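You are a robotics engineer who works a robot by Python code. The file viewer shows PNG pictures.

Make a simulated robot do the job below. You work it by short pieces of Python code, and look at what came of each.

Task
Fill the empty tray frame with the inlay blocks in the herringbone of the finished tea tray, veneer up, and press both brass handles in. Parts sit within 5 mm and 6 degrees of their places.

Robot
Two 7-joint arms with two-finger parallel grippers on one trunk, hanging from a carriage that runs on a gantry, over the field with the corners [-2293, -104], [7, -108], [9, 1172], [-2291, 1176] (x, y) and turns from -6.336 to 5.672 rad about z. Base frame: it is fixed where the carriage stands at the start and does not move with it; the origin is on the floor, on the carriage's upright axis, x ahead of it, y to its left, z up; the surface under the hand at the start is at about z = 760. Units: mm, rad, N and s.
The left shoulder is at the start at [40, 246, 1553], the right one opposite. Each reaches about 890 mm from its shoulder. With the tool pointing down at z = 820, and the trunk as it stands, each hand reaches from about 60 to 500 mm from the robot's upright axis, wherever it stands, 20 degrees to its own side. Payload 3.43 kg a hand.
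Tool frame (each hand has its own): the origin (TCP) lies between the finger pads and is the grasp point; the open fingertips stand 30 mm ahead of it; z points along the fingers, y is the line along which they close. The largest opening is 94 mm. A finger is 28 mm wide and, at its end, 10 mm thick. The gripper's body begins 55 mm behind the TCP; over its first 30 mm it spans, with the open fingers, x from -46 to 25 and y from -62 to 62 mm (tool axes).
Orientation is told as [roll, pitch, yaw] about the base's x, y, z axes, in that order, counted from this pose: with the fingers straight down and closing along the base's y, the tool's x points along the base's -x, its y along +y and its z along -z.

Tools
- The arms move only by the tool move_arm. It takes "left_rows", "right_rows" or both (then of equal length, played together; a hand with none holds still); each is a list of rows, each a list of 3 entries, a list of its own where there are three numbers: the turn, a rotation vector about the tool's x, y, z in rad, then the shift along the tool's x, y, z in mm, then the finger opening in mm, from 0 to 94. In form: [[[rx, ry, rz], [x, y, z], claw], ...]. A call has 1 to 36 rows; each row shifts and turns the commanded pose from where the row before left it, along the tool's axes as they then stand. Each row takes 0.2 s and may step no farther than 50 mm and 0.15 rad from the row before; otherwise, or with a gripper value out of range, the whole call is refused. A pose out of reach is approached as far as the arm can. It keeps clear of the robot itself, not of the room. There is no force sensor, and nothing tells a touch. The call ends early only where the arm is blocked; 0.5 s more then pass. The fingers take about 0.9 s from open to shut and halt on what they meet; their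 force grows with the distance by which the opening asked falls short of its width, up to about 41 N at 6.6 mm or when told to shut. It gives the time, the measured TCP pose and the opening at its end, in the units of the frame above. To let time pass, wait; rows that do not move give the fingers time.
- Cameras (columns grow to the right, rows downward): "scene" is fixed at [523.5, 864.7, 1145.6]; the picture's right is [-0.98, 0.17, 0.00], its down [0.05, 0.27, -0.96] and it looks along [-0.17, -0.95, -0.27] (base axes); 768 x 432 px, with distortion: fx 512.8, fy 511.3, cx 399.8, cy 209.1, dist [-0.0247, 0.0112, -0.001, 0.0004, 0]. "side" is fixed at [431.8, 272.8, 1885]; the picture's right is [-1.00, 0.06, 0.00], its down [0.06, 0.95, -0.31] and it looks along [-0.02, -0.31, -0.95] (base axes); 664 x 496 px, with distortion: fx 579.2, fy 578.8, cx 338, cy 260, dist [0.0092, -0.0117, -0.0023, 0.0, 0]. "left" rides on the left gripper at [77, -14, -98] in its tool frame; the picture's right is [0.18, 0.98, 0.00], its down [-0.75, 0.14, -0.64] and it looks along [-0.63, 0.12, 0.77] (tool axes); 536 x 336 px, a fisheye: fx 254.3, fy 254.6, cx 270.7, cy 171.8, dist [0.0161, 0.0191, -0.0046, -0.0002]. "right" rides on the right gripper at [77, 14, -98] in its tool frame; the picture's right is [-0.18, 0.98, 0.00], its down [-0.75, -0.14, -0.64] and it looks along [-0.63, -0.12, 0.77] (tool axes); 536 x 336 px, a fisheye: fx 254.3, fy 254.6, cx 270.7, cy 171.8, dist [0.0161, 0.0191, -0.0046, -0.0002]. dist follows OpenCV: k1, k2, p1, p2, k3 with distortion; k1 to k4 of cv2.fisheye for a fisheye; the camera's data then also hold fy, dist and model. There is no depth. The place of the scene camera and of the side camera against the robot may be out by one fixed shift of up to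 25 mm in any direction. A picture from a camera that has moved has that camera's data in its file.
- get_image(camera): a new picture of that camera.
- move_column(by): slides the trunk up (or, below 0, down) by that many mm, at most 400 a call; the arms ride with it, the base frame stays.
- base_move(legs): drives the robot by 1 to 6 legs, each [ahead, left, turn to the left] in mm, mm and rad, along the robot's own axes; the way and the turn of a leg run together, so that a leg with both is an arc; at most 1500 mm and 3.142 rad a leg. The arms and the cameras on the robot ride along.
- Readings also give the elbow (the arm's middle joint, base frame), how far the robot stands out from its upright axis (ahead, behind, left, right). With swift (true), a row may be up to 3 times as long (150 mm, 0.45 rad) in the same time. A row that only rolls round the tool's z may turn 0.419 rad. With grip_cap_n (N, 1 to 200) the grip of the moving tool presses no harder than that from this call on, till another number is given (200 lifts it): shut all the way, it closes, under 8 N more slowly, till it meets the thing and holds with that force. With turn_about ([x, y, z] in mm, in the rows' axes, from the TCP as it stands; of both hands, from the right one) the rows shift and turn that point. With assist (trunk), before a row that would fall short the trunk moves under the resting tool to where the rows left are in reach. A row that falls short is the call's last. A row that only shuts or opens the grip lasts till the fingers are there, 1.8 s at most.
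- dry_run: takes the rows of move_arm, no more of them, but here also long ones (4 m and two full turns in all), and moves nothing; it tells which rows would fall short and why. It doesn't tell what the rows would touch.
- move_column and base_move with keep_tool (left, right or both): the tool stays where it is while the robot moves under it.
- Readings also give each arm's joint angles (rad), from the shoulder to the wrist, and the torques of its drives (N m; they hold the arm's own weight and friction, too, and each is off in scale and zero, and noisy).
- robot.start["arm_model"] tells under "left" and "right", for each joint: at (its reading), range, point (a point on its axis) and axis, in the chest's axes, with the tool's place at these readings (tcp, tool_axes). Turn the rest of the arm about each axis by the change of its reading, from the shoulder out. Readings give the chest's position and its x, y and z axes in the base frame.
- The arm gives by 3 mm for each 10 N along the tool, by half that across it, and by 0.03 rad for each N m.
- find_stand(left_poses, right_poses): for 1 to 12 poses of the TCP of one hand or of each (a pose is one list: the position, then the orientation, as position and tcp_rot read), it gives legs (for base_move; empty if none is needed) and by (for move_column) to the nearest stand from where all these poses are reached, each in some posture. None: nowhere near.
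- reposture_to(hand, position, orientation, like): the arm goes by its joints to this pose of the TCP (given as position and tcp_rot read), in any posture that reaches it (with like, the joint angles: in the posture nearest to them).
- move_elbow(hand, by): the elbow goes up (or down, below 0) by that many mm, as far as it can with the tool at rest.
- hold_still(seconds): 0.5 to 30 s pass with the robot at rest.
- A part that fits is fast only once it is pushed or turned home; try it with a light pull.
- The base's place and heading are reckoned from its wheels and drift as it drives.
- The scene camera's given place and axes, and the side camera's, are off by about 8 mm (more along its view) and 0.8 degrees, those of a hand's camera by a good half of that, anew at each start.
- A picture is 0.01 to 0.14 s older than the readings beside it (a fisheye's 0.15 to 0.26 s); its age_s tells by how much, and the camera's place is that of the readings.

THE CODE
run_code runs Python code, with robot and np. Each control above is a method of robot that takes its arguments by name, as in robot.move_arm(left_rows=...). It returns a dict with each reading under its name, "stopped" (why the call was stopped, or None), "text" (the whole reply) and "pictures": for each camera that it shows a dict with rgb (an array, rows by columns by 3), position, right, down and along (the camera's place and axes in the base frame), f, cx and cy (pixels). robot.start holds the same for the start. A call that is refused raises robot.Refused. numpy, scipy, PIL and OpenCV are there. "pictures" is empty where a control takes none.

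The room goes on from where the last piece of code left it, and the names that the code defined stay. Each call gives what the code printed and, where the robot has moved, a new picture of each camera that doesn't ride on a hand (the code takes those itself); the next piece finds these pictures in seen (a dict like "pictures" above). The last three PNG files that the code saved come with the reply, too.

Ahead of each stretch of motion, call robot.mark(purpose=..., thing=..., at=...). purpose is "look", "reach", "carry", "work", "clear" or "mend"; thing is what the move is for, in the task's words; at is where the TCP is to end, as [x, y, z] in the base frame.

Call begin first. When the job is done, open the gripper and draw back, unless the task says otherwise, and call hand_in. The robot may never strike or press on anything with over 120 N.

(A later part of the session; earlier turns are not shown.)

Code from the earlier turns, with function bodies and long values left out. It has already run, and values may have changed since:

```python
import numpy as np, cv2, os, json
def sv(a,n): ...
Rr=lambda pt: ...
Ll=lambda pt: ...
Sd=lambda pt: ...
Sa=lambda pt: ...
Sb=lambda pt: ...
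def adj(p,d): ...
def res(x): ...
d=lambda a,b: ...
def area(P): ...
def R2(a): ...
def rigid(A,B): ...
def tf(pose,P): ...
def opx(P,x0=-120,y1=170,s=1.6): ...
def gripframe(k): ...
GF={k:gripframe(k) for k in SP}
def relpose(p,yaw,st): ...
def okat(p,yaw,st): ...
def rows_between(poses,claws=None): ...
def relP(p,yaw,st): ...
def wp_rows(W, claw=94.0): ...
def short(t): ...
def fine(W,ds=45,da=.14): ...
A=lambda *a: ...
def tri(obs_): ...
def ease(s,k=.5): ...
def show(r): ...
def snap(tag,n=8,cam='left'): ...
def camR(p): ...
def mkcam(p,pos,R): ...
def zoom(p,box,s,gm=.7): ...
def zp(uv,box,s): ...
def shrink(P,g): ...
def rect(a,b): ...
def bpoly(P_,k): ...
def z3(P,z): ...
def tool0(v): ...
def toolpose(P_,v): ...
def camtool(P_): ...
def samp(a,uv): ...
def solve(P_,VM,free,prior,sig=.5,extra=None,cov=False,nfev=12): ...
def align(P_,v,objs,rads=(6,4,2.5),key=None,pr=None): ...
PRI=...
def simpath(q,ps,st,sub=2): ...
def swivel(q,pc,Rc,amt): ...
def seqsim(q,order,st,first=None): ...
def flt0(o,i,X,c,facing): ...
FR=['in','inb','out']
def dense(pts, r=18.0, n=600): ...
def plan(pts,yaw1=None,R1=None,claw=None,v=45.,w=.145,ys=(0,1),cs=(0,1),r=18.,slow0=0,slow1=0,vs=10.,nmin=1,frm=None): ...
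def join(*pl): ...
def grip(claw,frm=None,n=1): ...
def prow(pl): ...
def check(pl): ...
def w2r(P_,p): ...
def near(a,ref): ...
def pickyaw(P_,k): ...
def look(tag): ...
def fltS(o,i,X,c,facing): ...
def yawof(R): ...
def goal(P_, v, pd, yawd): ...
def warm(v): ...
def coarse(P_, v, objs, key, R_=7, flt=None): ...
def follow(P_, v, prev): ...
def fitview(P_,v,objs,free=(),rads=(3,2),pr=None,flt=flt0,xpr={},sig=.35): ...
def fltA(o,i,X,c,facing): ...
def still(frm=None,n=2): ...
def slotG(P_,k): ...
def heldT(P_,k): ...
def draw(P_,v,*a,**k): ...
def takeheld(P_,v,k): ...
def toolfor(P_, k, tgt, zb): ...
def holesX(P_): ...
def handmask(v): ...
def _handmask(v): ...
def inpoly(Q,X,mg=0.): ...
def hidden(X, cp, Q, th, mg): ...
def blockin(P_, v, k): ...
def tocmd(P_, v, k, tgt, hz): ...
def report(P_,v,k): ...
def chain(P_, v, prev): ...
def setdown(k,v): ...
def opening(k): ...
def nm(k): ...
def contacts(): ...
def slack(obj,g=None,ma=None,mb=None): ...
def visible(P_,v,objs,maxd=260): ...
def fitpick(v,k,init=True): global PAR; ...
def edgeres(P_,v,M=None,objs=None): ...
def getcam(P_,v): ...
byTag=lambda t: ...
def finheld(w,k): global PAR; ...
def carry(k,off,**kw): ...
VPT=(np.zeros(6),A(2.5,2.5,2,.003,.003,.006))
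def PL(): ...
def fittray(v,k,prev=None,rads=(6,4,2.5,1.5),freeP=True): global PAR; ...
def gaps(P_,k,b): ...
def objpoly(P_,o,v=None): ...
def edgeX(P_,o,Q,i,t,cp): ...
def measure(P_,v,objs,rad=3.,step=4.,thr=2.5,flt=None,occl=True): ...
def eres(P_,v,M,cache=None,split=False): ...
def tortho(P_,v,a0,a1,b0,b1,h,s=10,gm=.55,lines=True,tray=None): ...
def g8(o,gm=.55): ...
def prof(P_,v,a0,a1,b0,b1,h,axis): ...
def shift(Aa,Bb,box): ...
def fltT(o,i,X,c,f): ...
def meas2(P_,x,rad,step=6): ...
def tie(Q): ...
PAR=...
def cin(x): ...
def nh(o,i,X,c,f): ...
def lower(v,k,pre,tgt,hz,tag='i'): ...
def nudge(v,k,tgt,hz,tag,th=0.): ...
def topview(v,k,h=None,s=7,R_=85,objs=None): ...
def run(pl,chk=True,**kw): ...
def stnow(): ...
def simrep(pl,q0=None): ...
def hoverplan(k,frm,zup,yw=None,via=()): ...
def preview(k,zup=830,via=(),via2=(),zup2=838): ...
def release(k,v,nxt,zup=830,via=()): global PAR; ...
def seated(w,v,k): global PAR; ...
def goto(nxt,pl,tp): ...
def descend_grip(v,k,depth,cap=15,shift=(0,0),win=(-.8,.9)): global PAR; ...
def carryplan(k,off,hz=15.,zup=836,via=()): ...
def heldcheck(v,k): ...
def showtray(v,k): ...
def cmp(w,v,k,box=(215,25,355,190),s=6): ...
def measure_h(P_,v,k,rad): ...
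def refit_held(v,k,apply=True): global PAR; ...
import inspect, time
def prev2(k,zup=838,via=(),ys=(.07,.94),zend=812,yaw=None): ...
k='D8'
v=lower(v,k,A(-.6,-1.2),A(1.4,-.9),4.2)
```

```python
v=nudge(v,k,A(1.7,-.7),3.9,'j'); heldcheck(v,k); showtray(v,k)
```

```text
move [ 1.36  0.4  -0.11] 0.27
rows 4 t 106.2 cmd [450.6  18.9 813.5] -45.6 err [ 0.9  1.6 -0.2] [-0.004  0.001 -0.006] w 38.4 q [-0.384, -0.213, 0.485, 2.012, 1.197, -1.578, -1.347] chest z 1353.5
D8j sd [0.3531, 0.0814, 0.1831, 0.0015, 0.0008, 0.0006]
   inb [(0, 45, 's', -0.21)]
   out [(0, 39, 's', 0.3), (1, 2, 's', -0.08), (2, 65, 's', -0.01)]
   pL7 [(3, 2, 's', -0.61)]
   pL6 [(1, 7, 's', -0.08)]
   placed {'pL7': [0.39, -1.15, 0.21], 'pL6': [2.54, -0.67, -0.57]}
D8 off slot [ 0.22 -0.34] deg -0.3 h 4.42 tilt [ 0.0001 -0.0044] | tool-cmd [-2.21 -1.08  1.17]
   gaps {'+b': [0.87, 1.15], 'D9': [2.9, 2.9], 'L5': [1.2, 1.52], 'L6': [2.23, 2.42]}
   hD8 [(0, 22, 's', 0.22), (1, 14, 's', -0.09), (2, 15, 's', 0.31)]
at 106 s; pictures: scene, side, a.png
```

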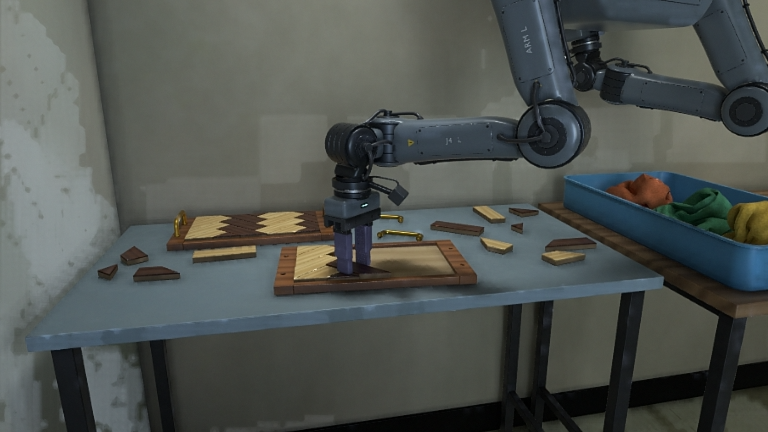

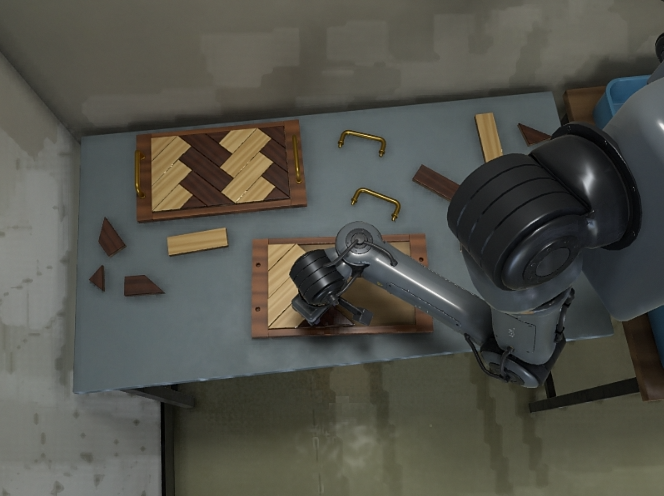

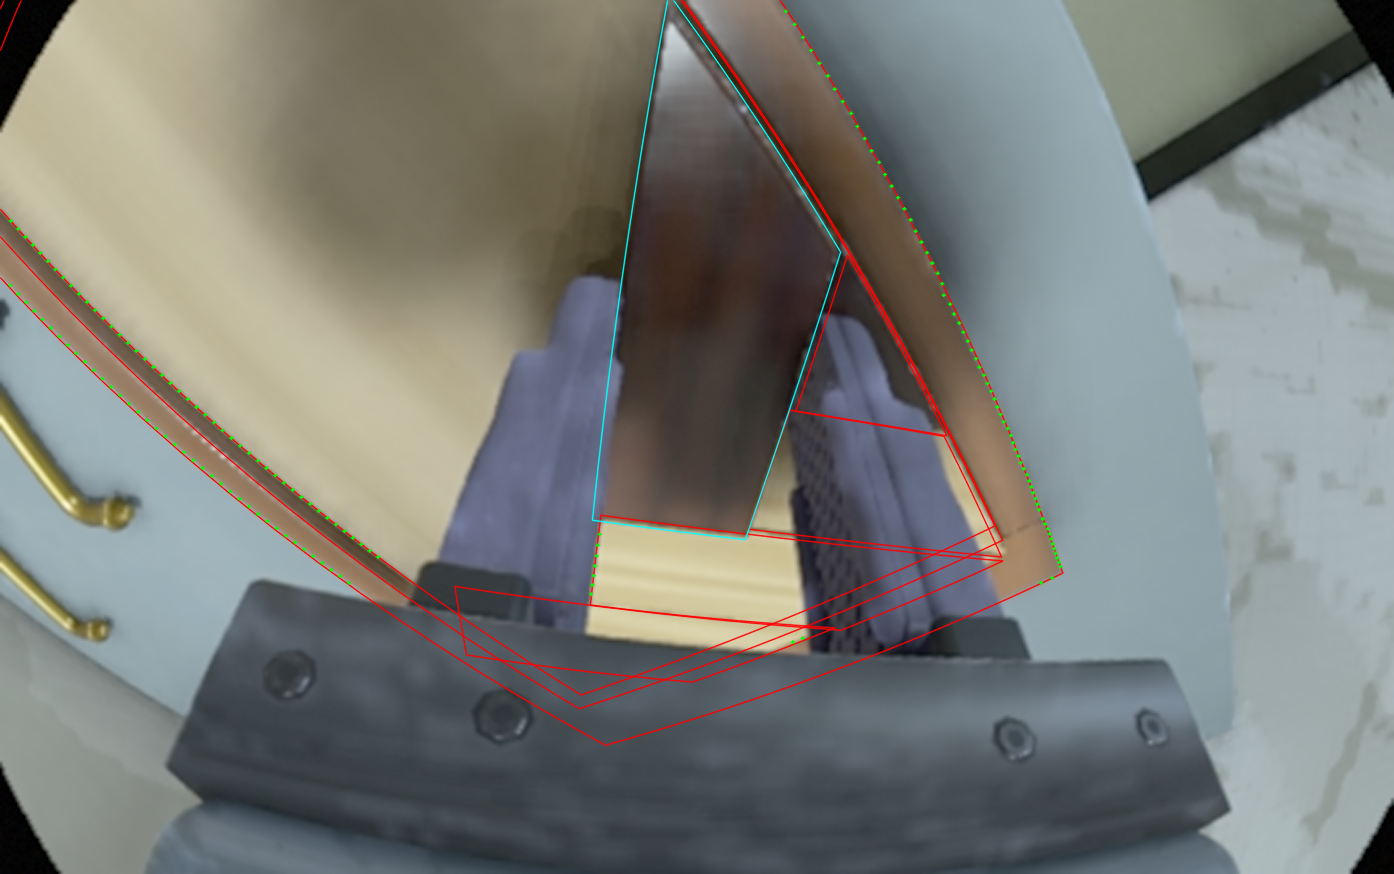

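```python
PAR['pL6']=np.r_[slotG(PAR,'L6')+A(1.4,-1.3),0]; PAR['pL7']=np.r_[slotG(PAR,'L7')+A(.6,-.9),0]
def fl2(o,i,X,c,f):
    ok=fltT(o,i,X,c,f)
    if o=='pL6' and i==1: ok[:]=False
    return ok
for tg in ['D8h','D8i','D8j']:
    u=byTag(tg) if callable(byTag) else byTag[tg]
    PAR=fitview(PAR,u,u['objs'],flt=fl2,rads=(2.5,1.5),pr=VPT); print(tg,u['sd']['v'+tg].round(4)); edgeres(PAR,u); report(PAR,u,k); print('   gaps',gaps(PAR,k,blockin(PAR,u,k)[0]))
sv(draw(PAR,v,v['objs'],v['M'],s=7,box=(215,160,425,270),gm=.7),'a.png')
ui=byTag('D8i') if callable(byTag) else byTag['D8i']
d=np.clip(128+4*(v['rgbf']-ui['rgbf']),0,255).astype(np.uint8)
from PIL import Image
Image.fromarray(d).resize((536*2,336*2),Image.BICUBIC).save('b.png')
```

```text
D8h [0.3871 0.1219 0.2443 0.0019 0.0009 0.0006]
   in [(0, 2, 's', 0.53)]
   inb [(0, 45, 's', -0.22)]
   out [(0, 43, 's', 0.26), (1, 3, 's', 0.01), (2, 64, 's', 0.02)]
   pL7 [(0, 1, 'F', -1.28), (3, 8, 's', -0.02)]
D8 off slot [-0.44 -1.85] deg 0.23 h 15.8 tilt [-0.0001  0.0035] | tool-cmd [ 0.33 -1.01  0.8 ]
   gaps {'+b': [2.73, 2.94], 'D9': [4.34, 4.7], 'L5': [2.27, 2.96], 'L6': [1.58, 1.73]}
D8i [0.5735 0.1126 0.2935 0.0022 0.001  0.0006]
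   inb [(0, 44, 's', -0.21)]
   out [(0, 40, 's', 0.35), (1, 2, 's', -0.11), (2, 64, 's', -0.0)]
   pL7 [(3, 2, 's', 0.08)]
D8 off slot [ 1.36 -1.06] deg -0.28 h 3.65 tilt [0.0009 0.0015] | tool-cmd [ 0.31 -1.24  0.29]
   gaps {'+b': [1.61, 1.87], 'D9': [2.6, 2.62], 'L5': [0.89, 1.22], 'L6': [1.04, 0.85]}
D8j [0.5685 0.1093 0.2959 0.0022 0.001  0.0006]
   inb [(0, 45, 's', -0.22)]
   out [(0, 40, 's', 0.36), (1, 2, 's', -0.06), (2, 64, 's', -0.02)]
   pL7 [(3, 2, 's', 0.06)]
D8 off slot [ 2.36 -0.21] deg -0.3 h 3.51 tilt [0.001  0.0022] | tool-cmd [-0.03 -0.79  0.25]
   gaps {'+b': [0.73, 1.02], 'D9': [1.29, 1.3], 'L5': [-0.41, -0.09], 'L6': [0.94, 0.74]}
at 106 s; pictures: a.png, b.png
```

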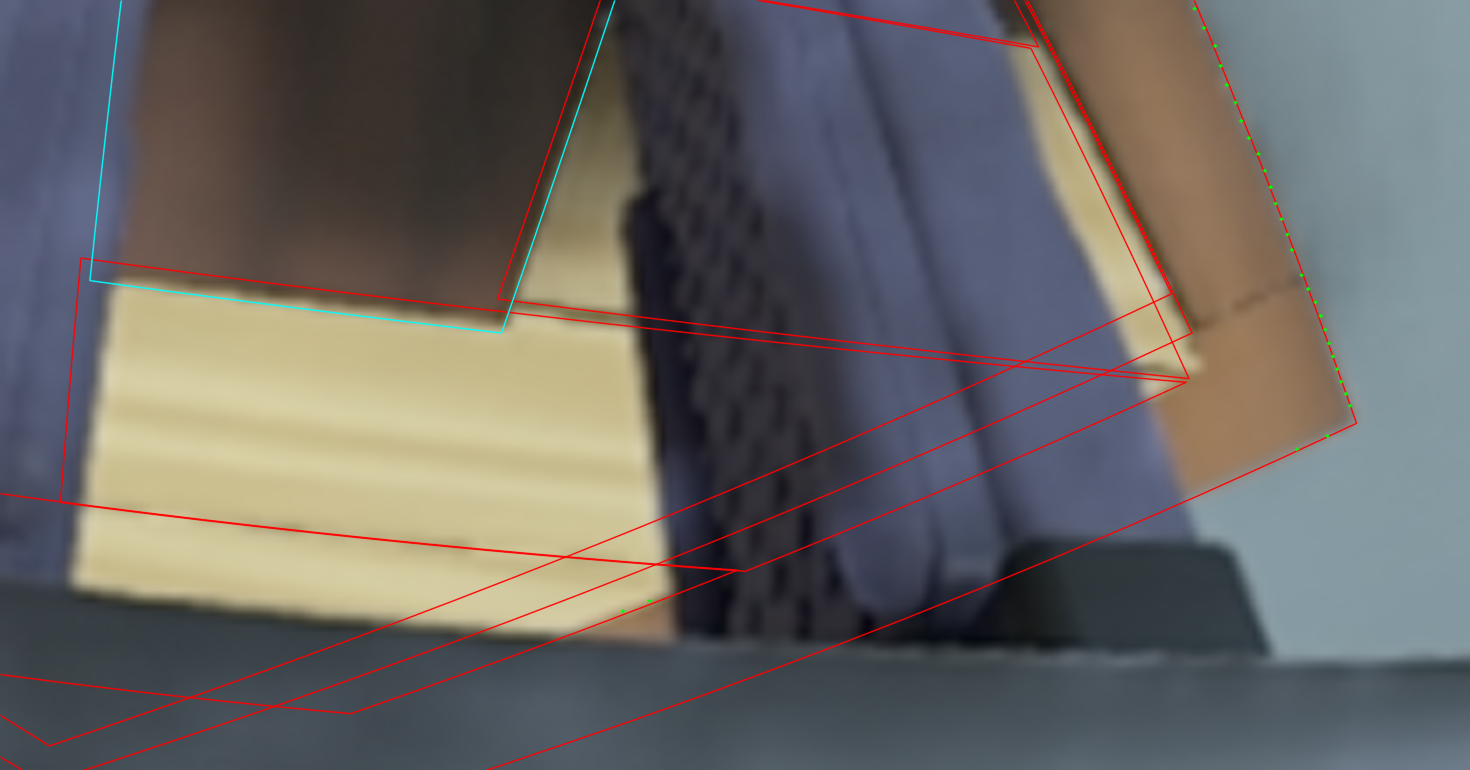

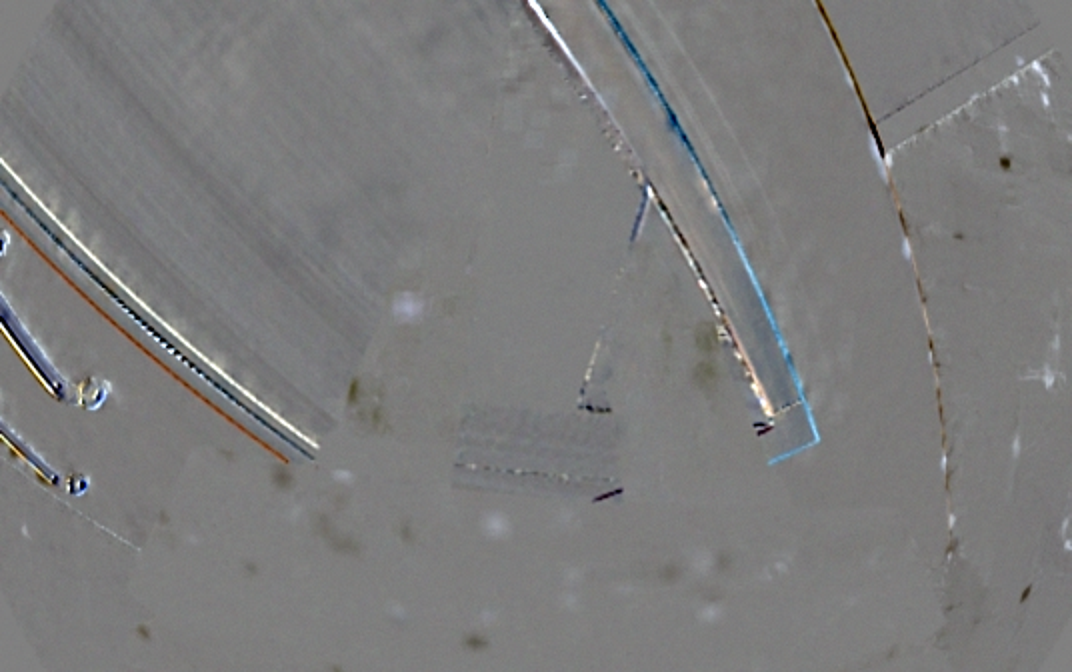

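```python
src=inspect.getsource(handmask).replace("for y in (0,th)","for y in ((-.3 if z0>20 else -2.6),th)")
exec(src)
ANCH={o:PAR[o].copy() for o in PL()}
def fittray(v,k,prev=None,rads=(6,4,2.5,1.5),freeP=True):
    global PAR
    key='v'+v['tag']; pr=VPT
    if prev is not None: m=chain(PAR,v,prev); pr=(m,A(1.2,1.2,1.,.002,.002,.004)); rads=rads[-3:]
    ob=FR+visible(PAR,v,PL())+(['h'+k] if k else []); v['objs']=ob
    PAR=fitview(PAR,v,ob,flt=nh,rads=rads,pr=pr)
    fp=[o for o in ob if o[0]=='p' and o in v['M']]
    if fp and freeP: PAR=fitview(PAR,v,ob,free=fp,flt=nh,rads=(2,1.5),pr=pr,xpr={o:(ANCH[o].copy(),A(.35,.35,.005)) for o in fp})
    print(v['tag'],'sd',v['sd'][key].round(4).tolist()); edgeres(PAR,v)
    print('   placed',{o:np.r_[PAR[o][:2]-slotG(PAR,o[1:]),np.degrees(PAR[o][2])].round(2).tolist() for o in fp})
    if k: report(PAR,v,k); print('   gaps',gaps(PAR,k,blockin(PAR,v,k)[0]))
nx=release(k,v,'D7',via=[(320,-100)]); ANCH['p'+k]=PAR['p'+k].copy()
```

```text
rows 1 t 107.0 cmd [450.6  18.9 813.5] -45.6 err [ 0.9  1.5 -0.2] [-0.005  0.001  0.003] w 52.6 q [-0.384, -0.211, 0.485, 2.011, 1.201, -1.578, -1.34] chest z 1353.5
seated D8 [2.76 0.2 ] 0.81 moved [0.399 0.41  0.019]
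   pD8 [(0, 40, 's', 0.01)]
   gaps {'+b': [0.75, 1.53], 'D9': [0.53, 1.3], 'L5': [-1.94, -0.85], 'L6': [0.57, 1.13]}
at 107 s; pictures: scene, side, a.png
```

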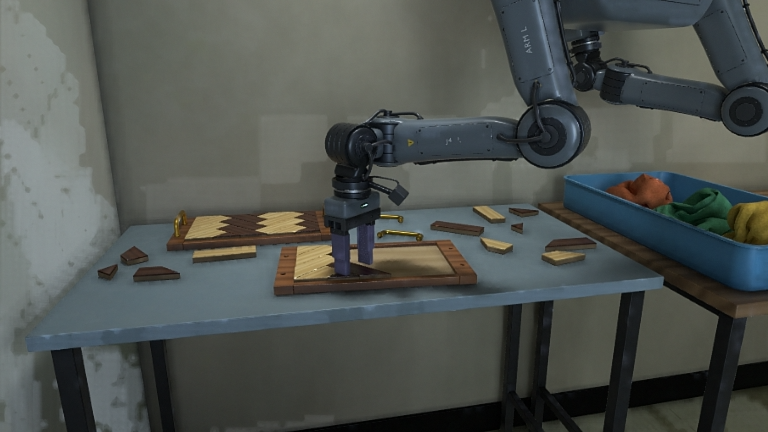

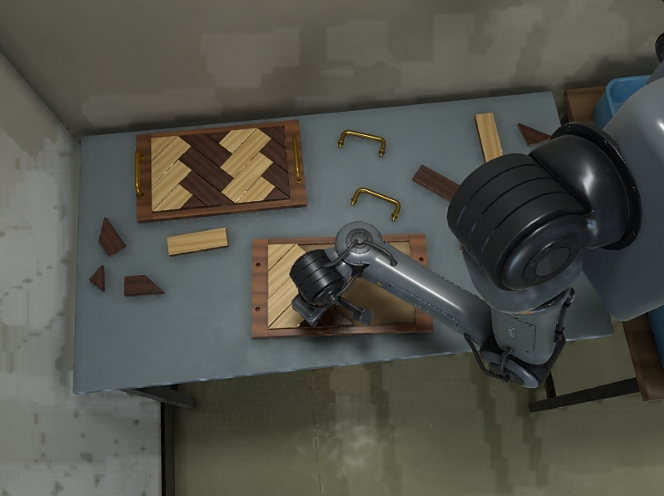

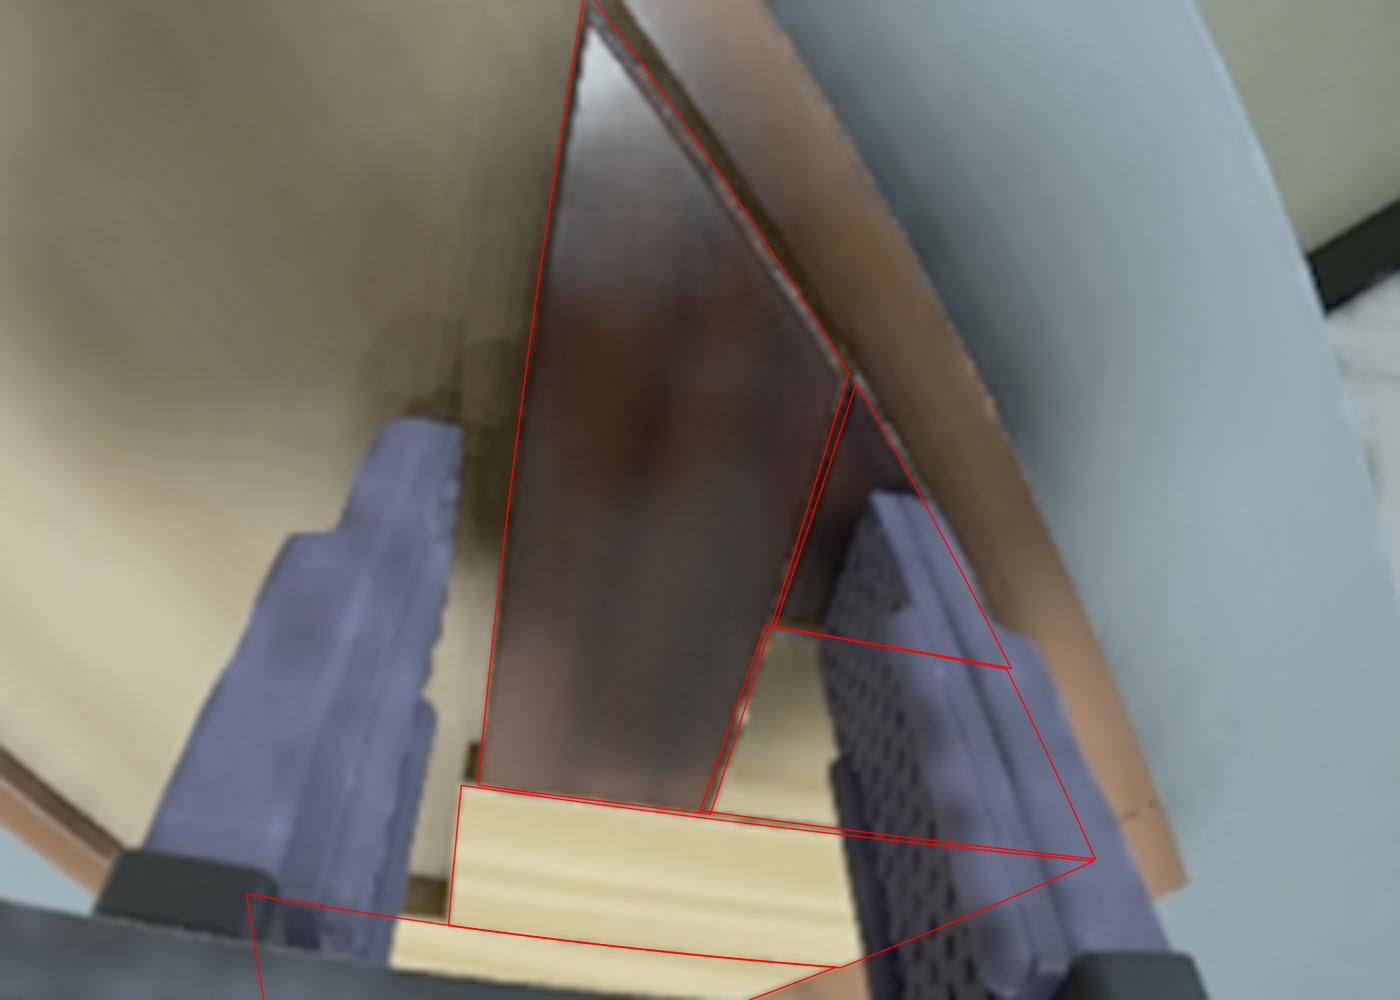

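```python
k='D7'; v=goto(k,*nx); print(PAR['bD7'],np.degrees(pickyaw(PAR,k)),GF[k])
```

```text
rows 16 t 110.3 cmd [ 189.3 -230.5  810.8] -35.7 err [ 1.4 -0.2 -0.4] [ 0.001  0.002 -0.005] w 52.6 q [-0.04, 0.157, -0.873, 1.754, 1.061, -1.653, 0.374] chest z 1353.1
D7 seen {'bD7': (92, 0.14), 'bL3': (56, 0.05), 'bL1': (27, 0.13)} tool-cmd [-0.28  1.87 -0.29] rpy [0.0038 0.0035] sd z 0.14
[ 189.66653304 -230.62813454   -2.98757461] -36.175416337772035 (array([28.28427125,  0.        ]), np.float64(-0.7853981633974483), np.float64(39.99999999999999))
at 110 s; pictures: scene, side, b.png
```

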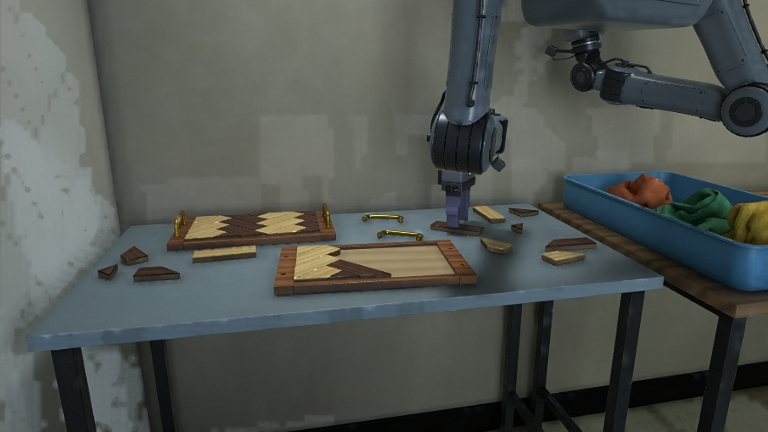

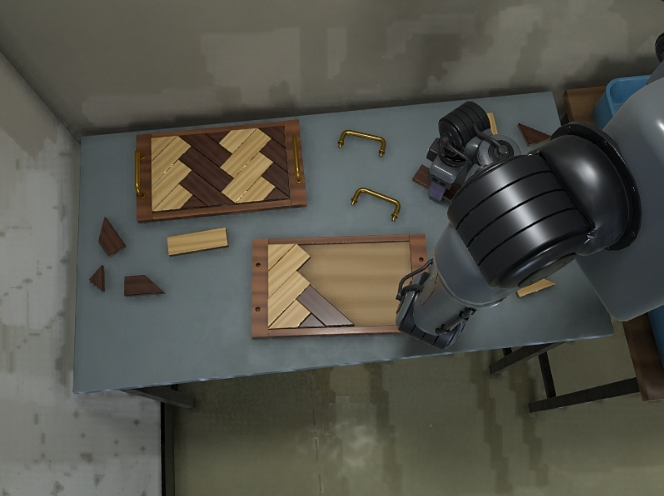

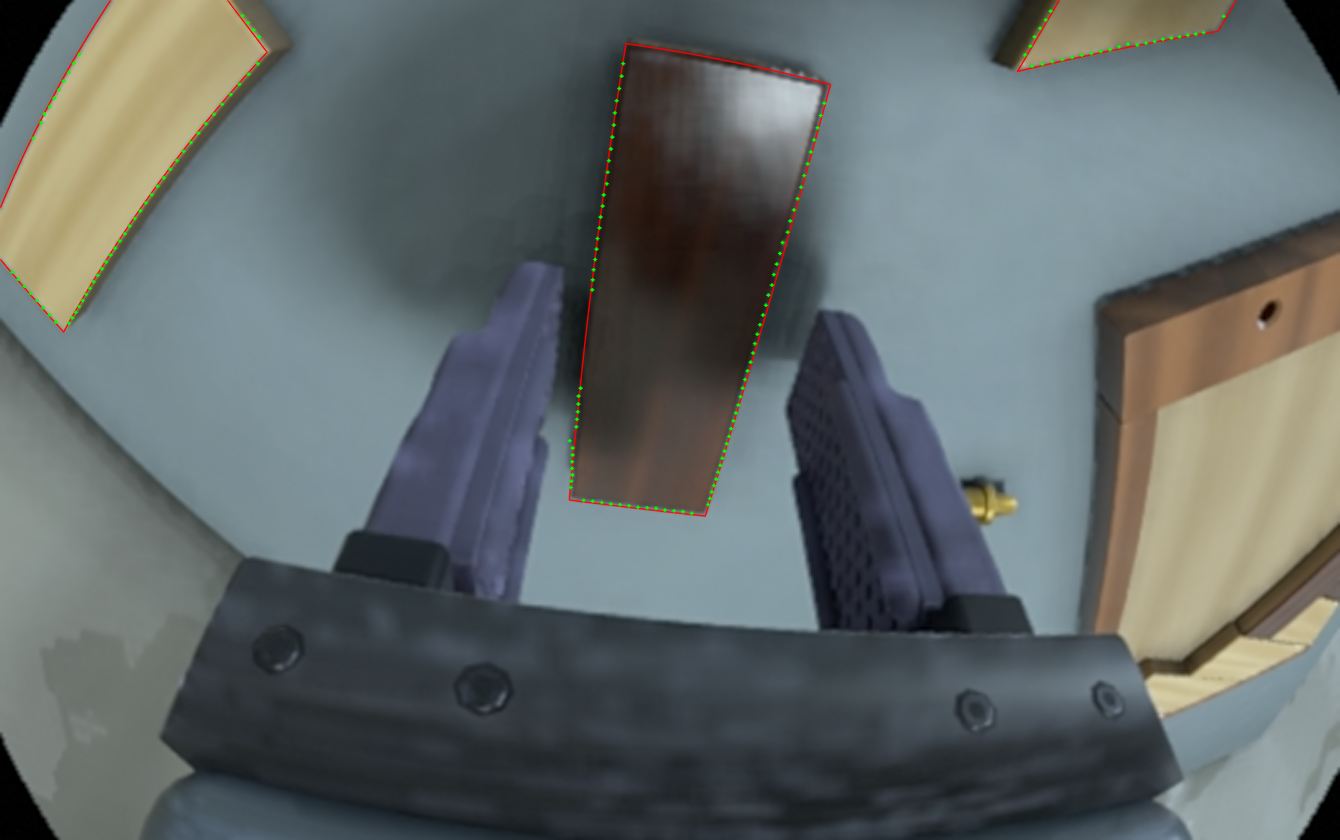

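```python
print(bpoly(PAR,'D7').round(2))
PAR['bD7']=PAR['bD7']+A(0,0,np.pi)
if 'bD7' in PRI: print(PRI['bD7'])
w=descend_grip(v,k,3.3)
```

```text
[[-55.59  28.06]
 [ 28.06 -55.59]
 [ 55.59 -28.06]
 [-28.06  55.59]]
(array([ 187.14667178, -228.45982958,   -2.99116354]), array([15. , 15. ,  0.2]))
move [  0.18  -1.97 -10.01] -0.08
rows 6 t 111.6 cmd [ 189.5 -232.5  800.8] -35.8 err [-0.9 -0.5 -1.8] [ 0.001  0.002 -0.003] w 52.6 q [-0.065, 0.117, -0.826, 1.719, 1.045, -1.609, 0.339] chest z 1353.1
depth 2.43
rows 3 t 112.6 cmd [ 189.5 -232.5  799.9] -35.8 err [-0.3  0.3  0.3] [ 0.001  0.002 -0.003] w 52.6 q [-0.068, 0.113, -0.822, 1.716, 1.044, -1.606, 0.337] chest z 1353.1
depth 3.06
rows 1 t 114.5 cmd [ 189.5 -232.5  799.9] -35.8 err [1.  0.1 0.6] [ 0.001  0.002 -0.003] w 38.3 q [-0.065, 0.117, -0.824, 1.719, 1.045, -1.609, 0.339] chest z 1353.1
block moved [ 0.538 -0.107  0.001]
held D7 [ 0.38 -0.07 26.76] depth 3.24
held [ 0.298 -0.052 26.936  0.    -0.002 -0.   ] depth 3.06
   hD7 [(0, 17, 's', -0.04), (1, 14, 's', -0.06), (2, 33, 's', 0.0)]
at 115 s; pictures: scene, side, a.png
```

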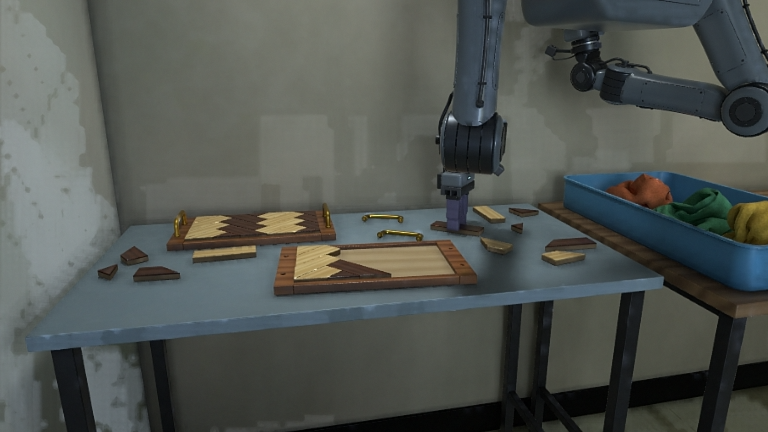

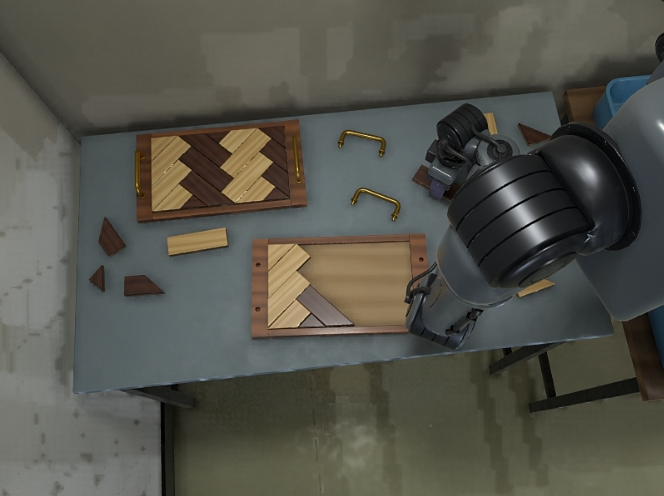

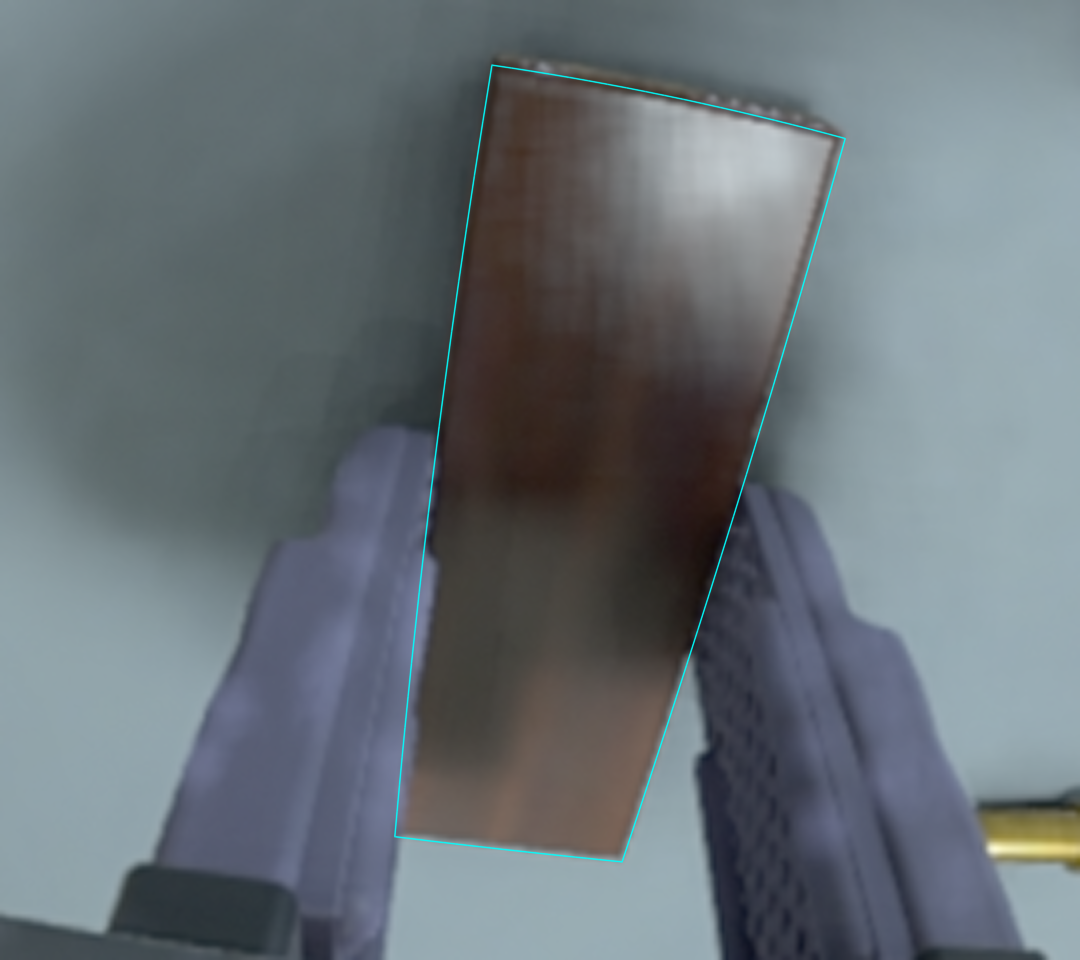

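```python
v=carry(k,A(-1.2,0),zup=832)
if v is not None:
    fittray(v,k); heldcheck(v,k); showtray(v,k)
```

```text
rows 16 t 117.9 cmd [439.4 -31.8 825.5] -46.4 err [ 0.5 -1.8 -0.5] [-0.002 -0.002 -0.001] w 38.3 q [-0.436, -0.058, 0.234, 2.035, 1.117, -1.621, -0.984] chest z 1354.2
D7h sd [0.2569, 0.166, 0.0696, 0.0016, 0.0007, 0.0006]
   inb [(0, 45, 's', -0.14)]
   out [(0, 47, 's', 0.15), (1, 15, 's', -0.07), (2, 57, 's', -0.02)]
   pL8 [(0, 5, 's', -0.02), (1, 2, 's', -0.73)]
   pL7 [(1, 1, 's', 0.14)]
   pL6 [(3, 15, 's', 0.04)]
   pL5 [(0, 13, 's', 0.14)]
   pD9 [(2, 19, 's', 0.0)]
   pD8 [(0, 5, 'F', -0.02), (3, 14, 's', -0.04)]
   placed {'pL8': [1.54, -0.72, -0.05], 'pL7': [0.48, -1.02, -0.03], 'pL6': [1.65, -1.3, -0.15], 'pL5': [1.19, 0.48, -0.15], 'pD9': [2.76, 0.51, -0.2], 'pD8': [3.04, -0.2, 0.62]}
D7 off slot [-0.44 -2.12] deg -0.16 h 14.31 tilt [0.0008 0.0043] | tool-cmd [ 0.67 -2.19 -0.69]
   gaps {'D8': [5.15, 4.08], 'L6': [2.91, 2.91], 'L7': [0.65, 0.56]}
   hD7 [(0, 17, 's', 0.06), (1, 14, 's', -0.06), (2, 32, 's', -0.13)]
at 118 s; pictures: scene, side, a.png
```

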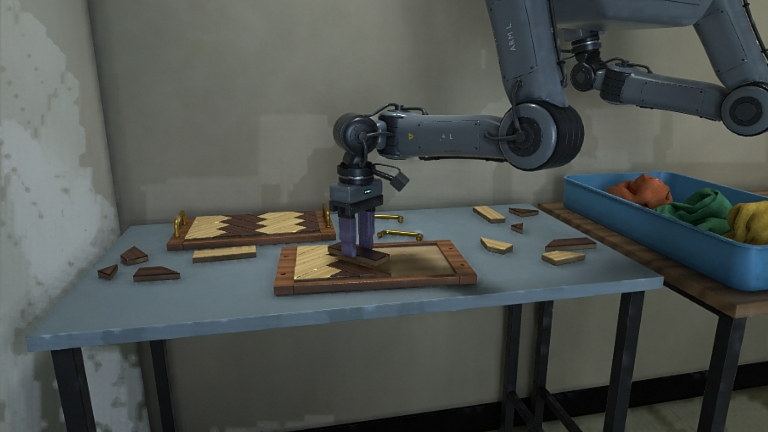

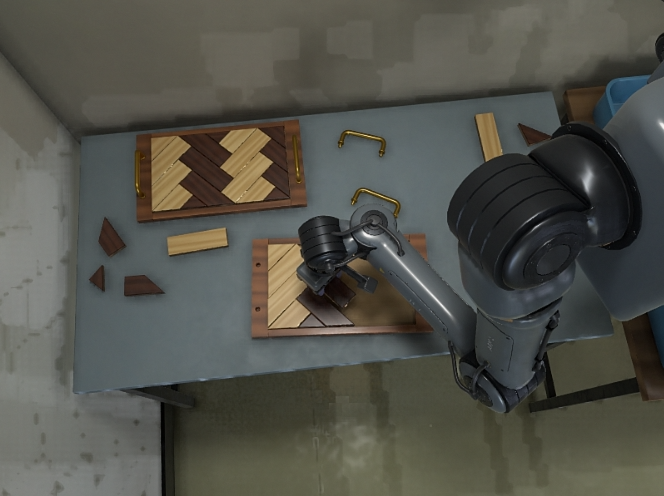

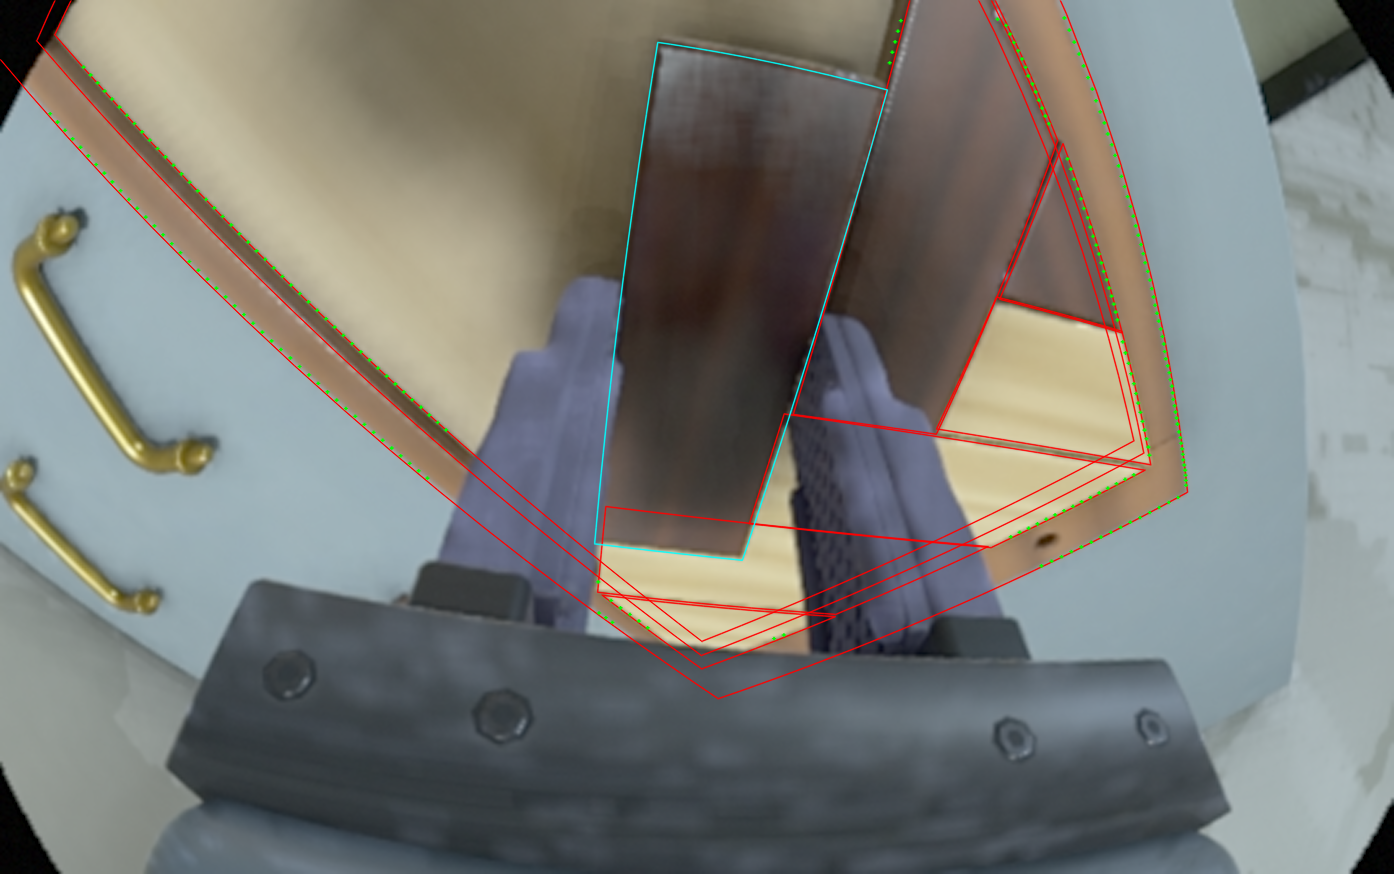

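```python
v=lower(v,k,A(-1.2,-.7),A(1.8,-.8),3.6); heldcheck(v,k); showtray(v,k)
preview('D6',via=[(300,-100)],via2=[(300,-100)])
```

```text
move [  2.27   1.26 -10.71] 0.16
rows 10 t 120.0 cmd [441.7 -30.6 814.8] -46.3 err [-0.9 -1.   0.1] [-0.002 -0.002 -0.003] w 38.3 q [-0.41, -0.112, 0.286, 2.005, 1.103, -1.587, -1.04] chest z 1354.2
D7i sd [0.2741, 0.1348, 0.071, 0.0014, 0.0007, 0.0006]
   inb [(0, 45, 's', -0.14), (1, 1, 's', -1.14)]
   out [(0, 42, 's', 0.19), (1, 15, 's', -0.02), (2, 57, 's', -0.02)]
   pL7 [(2, 19, 's', -0.1)]
   pL6 [(3, 15, 's', 0.04)]
   pL5 [(0, 13, 's', 0.24)]
   pD9 [(2, 19, 's', 0.02)]
   pD8 [(0, 6, 'F', -0.02), (3, 16, 's', -0.09)]
   placed {'pL7': [0.11, -0.41, -0.17], 'pL6': [1.72, -1.3, -0.19], 'pL5': [1.19, 0.47, -0.15], 'pD9': [2.76, 0.45, -0.21], 'pD8': [2.98, -0.32, 0.58]}
D7 off slot [ 0.87 -0.22] deg -0.14 h 5.3 tilt [0.0011 0.0033] | tool-cmd [-0.23 -1.62  1.01]
   gaps {'D8': [2.71, 1.72], 'L6': [0.66, 0.69], 'L7': [0.24, 0.26]}
   hD7 [(0, 17, 's', 0.07), (1, 14, 's', -0.11), (2, 32, 's', -0.14)]
D6 (3, -45) 19 14 | reach: ok | all: ok 
     J1 -0.51 J2 -0.09 J3 -1.83..0.27 J4 1.74..2.12 J5 1.11..1.31 J6 -1.74 J7 -1.01..1.81 err 0 elbow r 236 end [ 0.11  0.12 -1.76  1.74  1.23 -1.67  1.74] 
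     J1 -0.51 J2 -0.09 J3 -1.85..0.27 J4 1.71..2.13 J5 1.11..1.45 J6 -1.77 J7 -1.04..1.81 err 0 elbow r 236 end [-0.31  0.08  0.02  1.89  1.45 -1.66 -1.04]
at 120 s; pictures: scene, side, a.png
```

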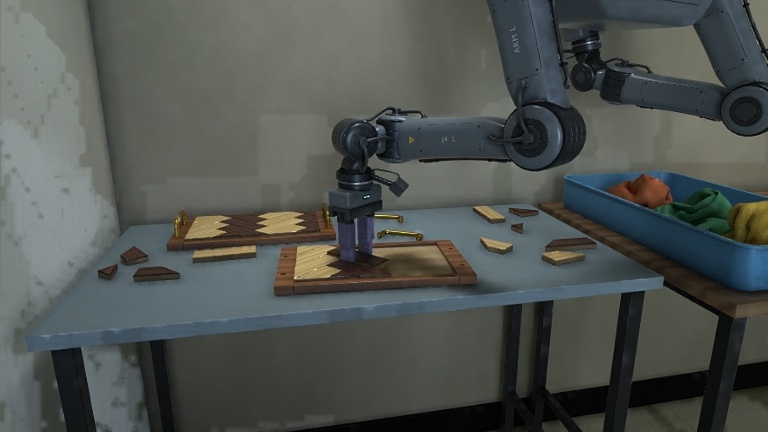

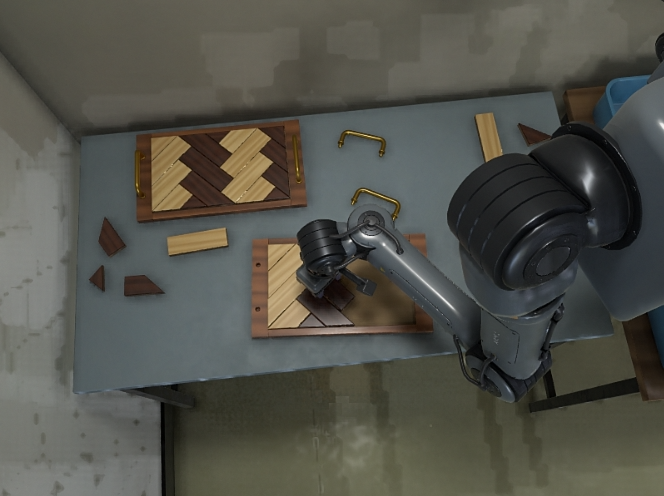

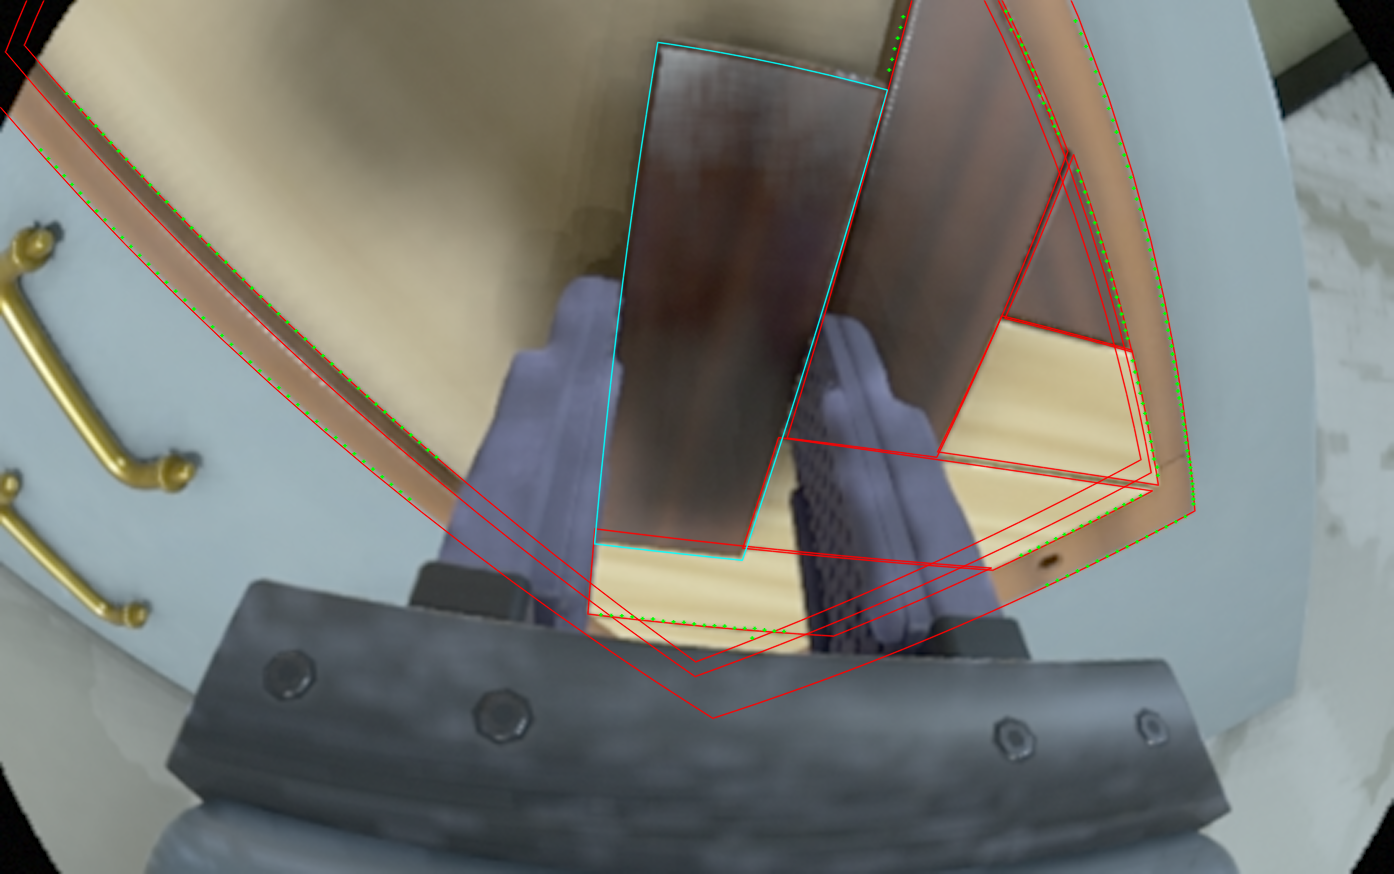

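```python
PAR['pL7']=ANCH['pL7'].copy()
v=nudge(v,k,A(1.7,-.5),3.6,'j'); heldcheck(v,k)
PAR['pL7']=ANCH['pL7'].copy()
b,h,_=blockin(PAR,v,k)
if h<5:
    nx=release(k,v,'D6',via=[(300,-100)]); ANCH['p'+k]=PAR['p'+k].copy()
```

```text
move [ 0.82 -0.3  -1.7 ] 0.14
rows 4 t 120.9 cmd [442.5 -30.9 813.1] -46.1 err [-0.5  0.3  0.5] [-0.002 -0.002 -0.007] w 38.3 q [-0.401, -0.126, 0.302, 1.998, 1.098, -1.58, -1.056] chest z 1354.1
D7j sd [0.2723, 0.1336, 0.07, 0.0014, 0.0007, 0.0006]
   inb [(0, 46, 's', -0.14)]
   out [(0, 42, 's', 0.18), (1, 15, 's', 0.05), (2, 57, 's', -0.02)]
   pL7 [(2, 19, 's', -0.18)]
   pL6 [(3, 15, 's', 0.08)]
   pL5 [(0, 13, 's', 0.11)]
   pD9 [(2, 19, 's', 0.02)]
   pD8 [(0, 6, 'F', 0.0), (3, 15, 's', -0.01)]
   placed {'pL7': [0.0, -0.3, -0.23], 'pL6': [1.77, -1.3, -0.28], 'pL5': [1.19, 0.48, -0.17], 'pD9': [2.76, 0.41, -0.16], 'pD8': [2.87, 0.2, 0.84]}
D7 off slot [1.31 0.12] deg -0.19 h 3.28 tilt [0.0022 0.0023] | tool-cmd [-0.57 -1.02  0.69]
   gaps {'D8': [2.7, 1.27], 'L6': [0.16, 0.22], 'L7': [-0.01, 0.01]}
   hD7 [(0, 15, 's', 0.13), (1, 14, 's', -0.09), (2, 32, 's', -0.15)]
rows 1 t 121.7 cmd [442.5 -30.9 813.1] -46.1 err [-0.5  0.3  0.5] [-0.004 -0.002  0.   ] w 52.5 q [-0.401, -0.126, 0.3, 1.998, 1.101, -1.58, -1.049] chest z 1354.2
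seated D7 [1.53 0.34] 0.28 moved [0.22  0.223 0.008]
   pD7 [(0, 31, 's', 0.01)]
   gaps {'D8': [2.23, 1.44], 'L6': [-0.63, -0.25], 'L7': [0.87, 1.06]}
at 122 s; pictures: scene, side, a.png
```

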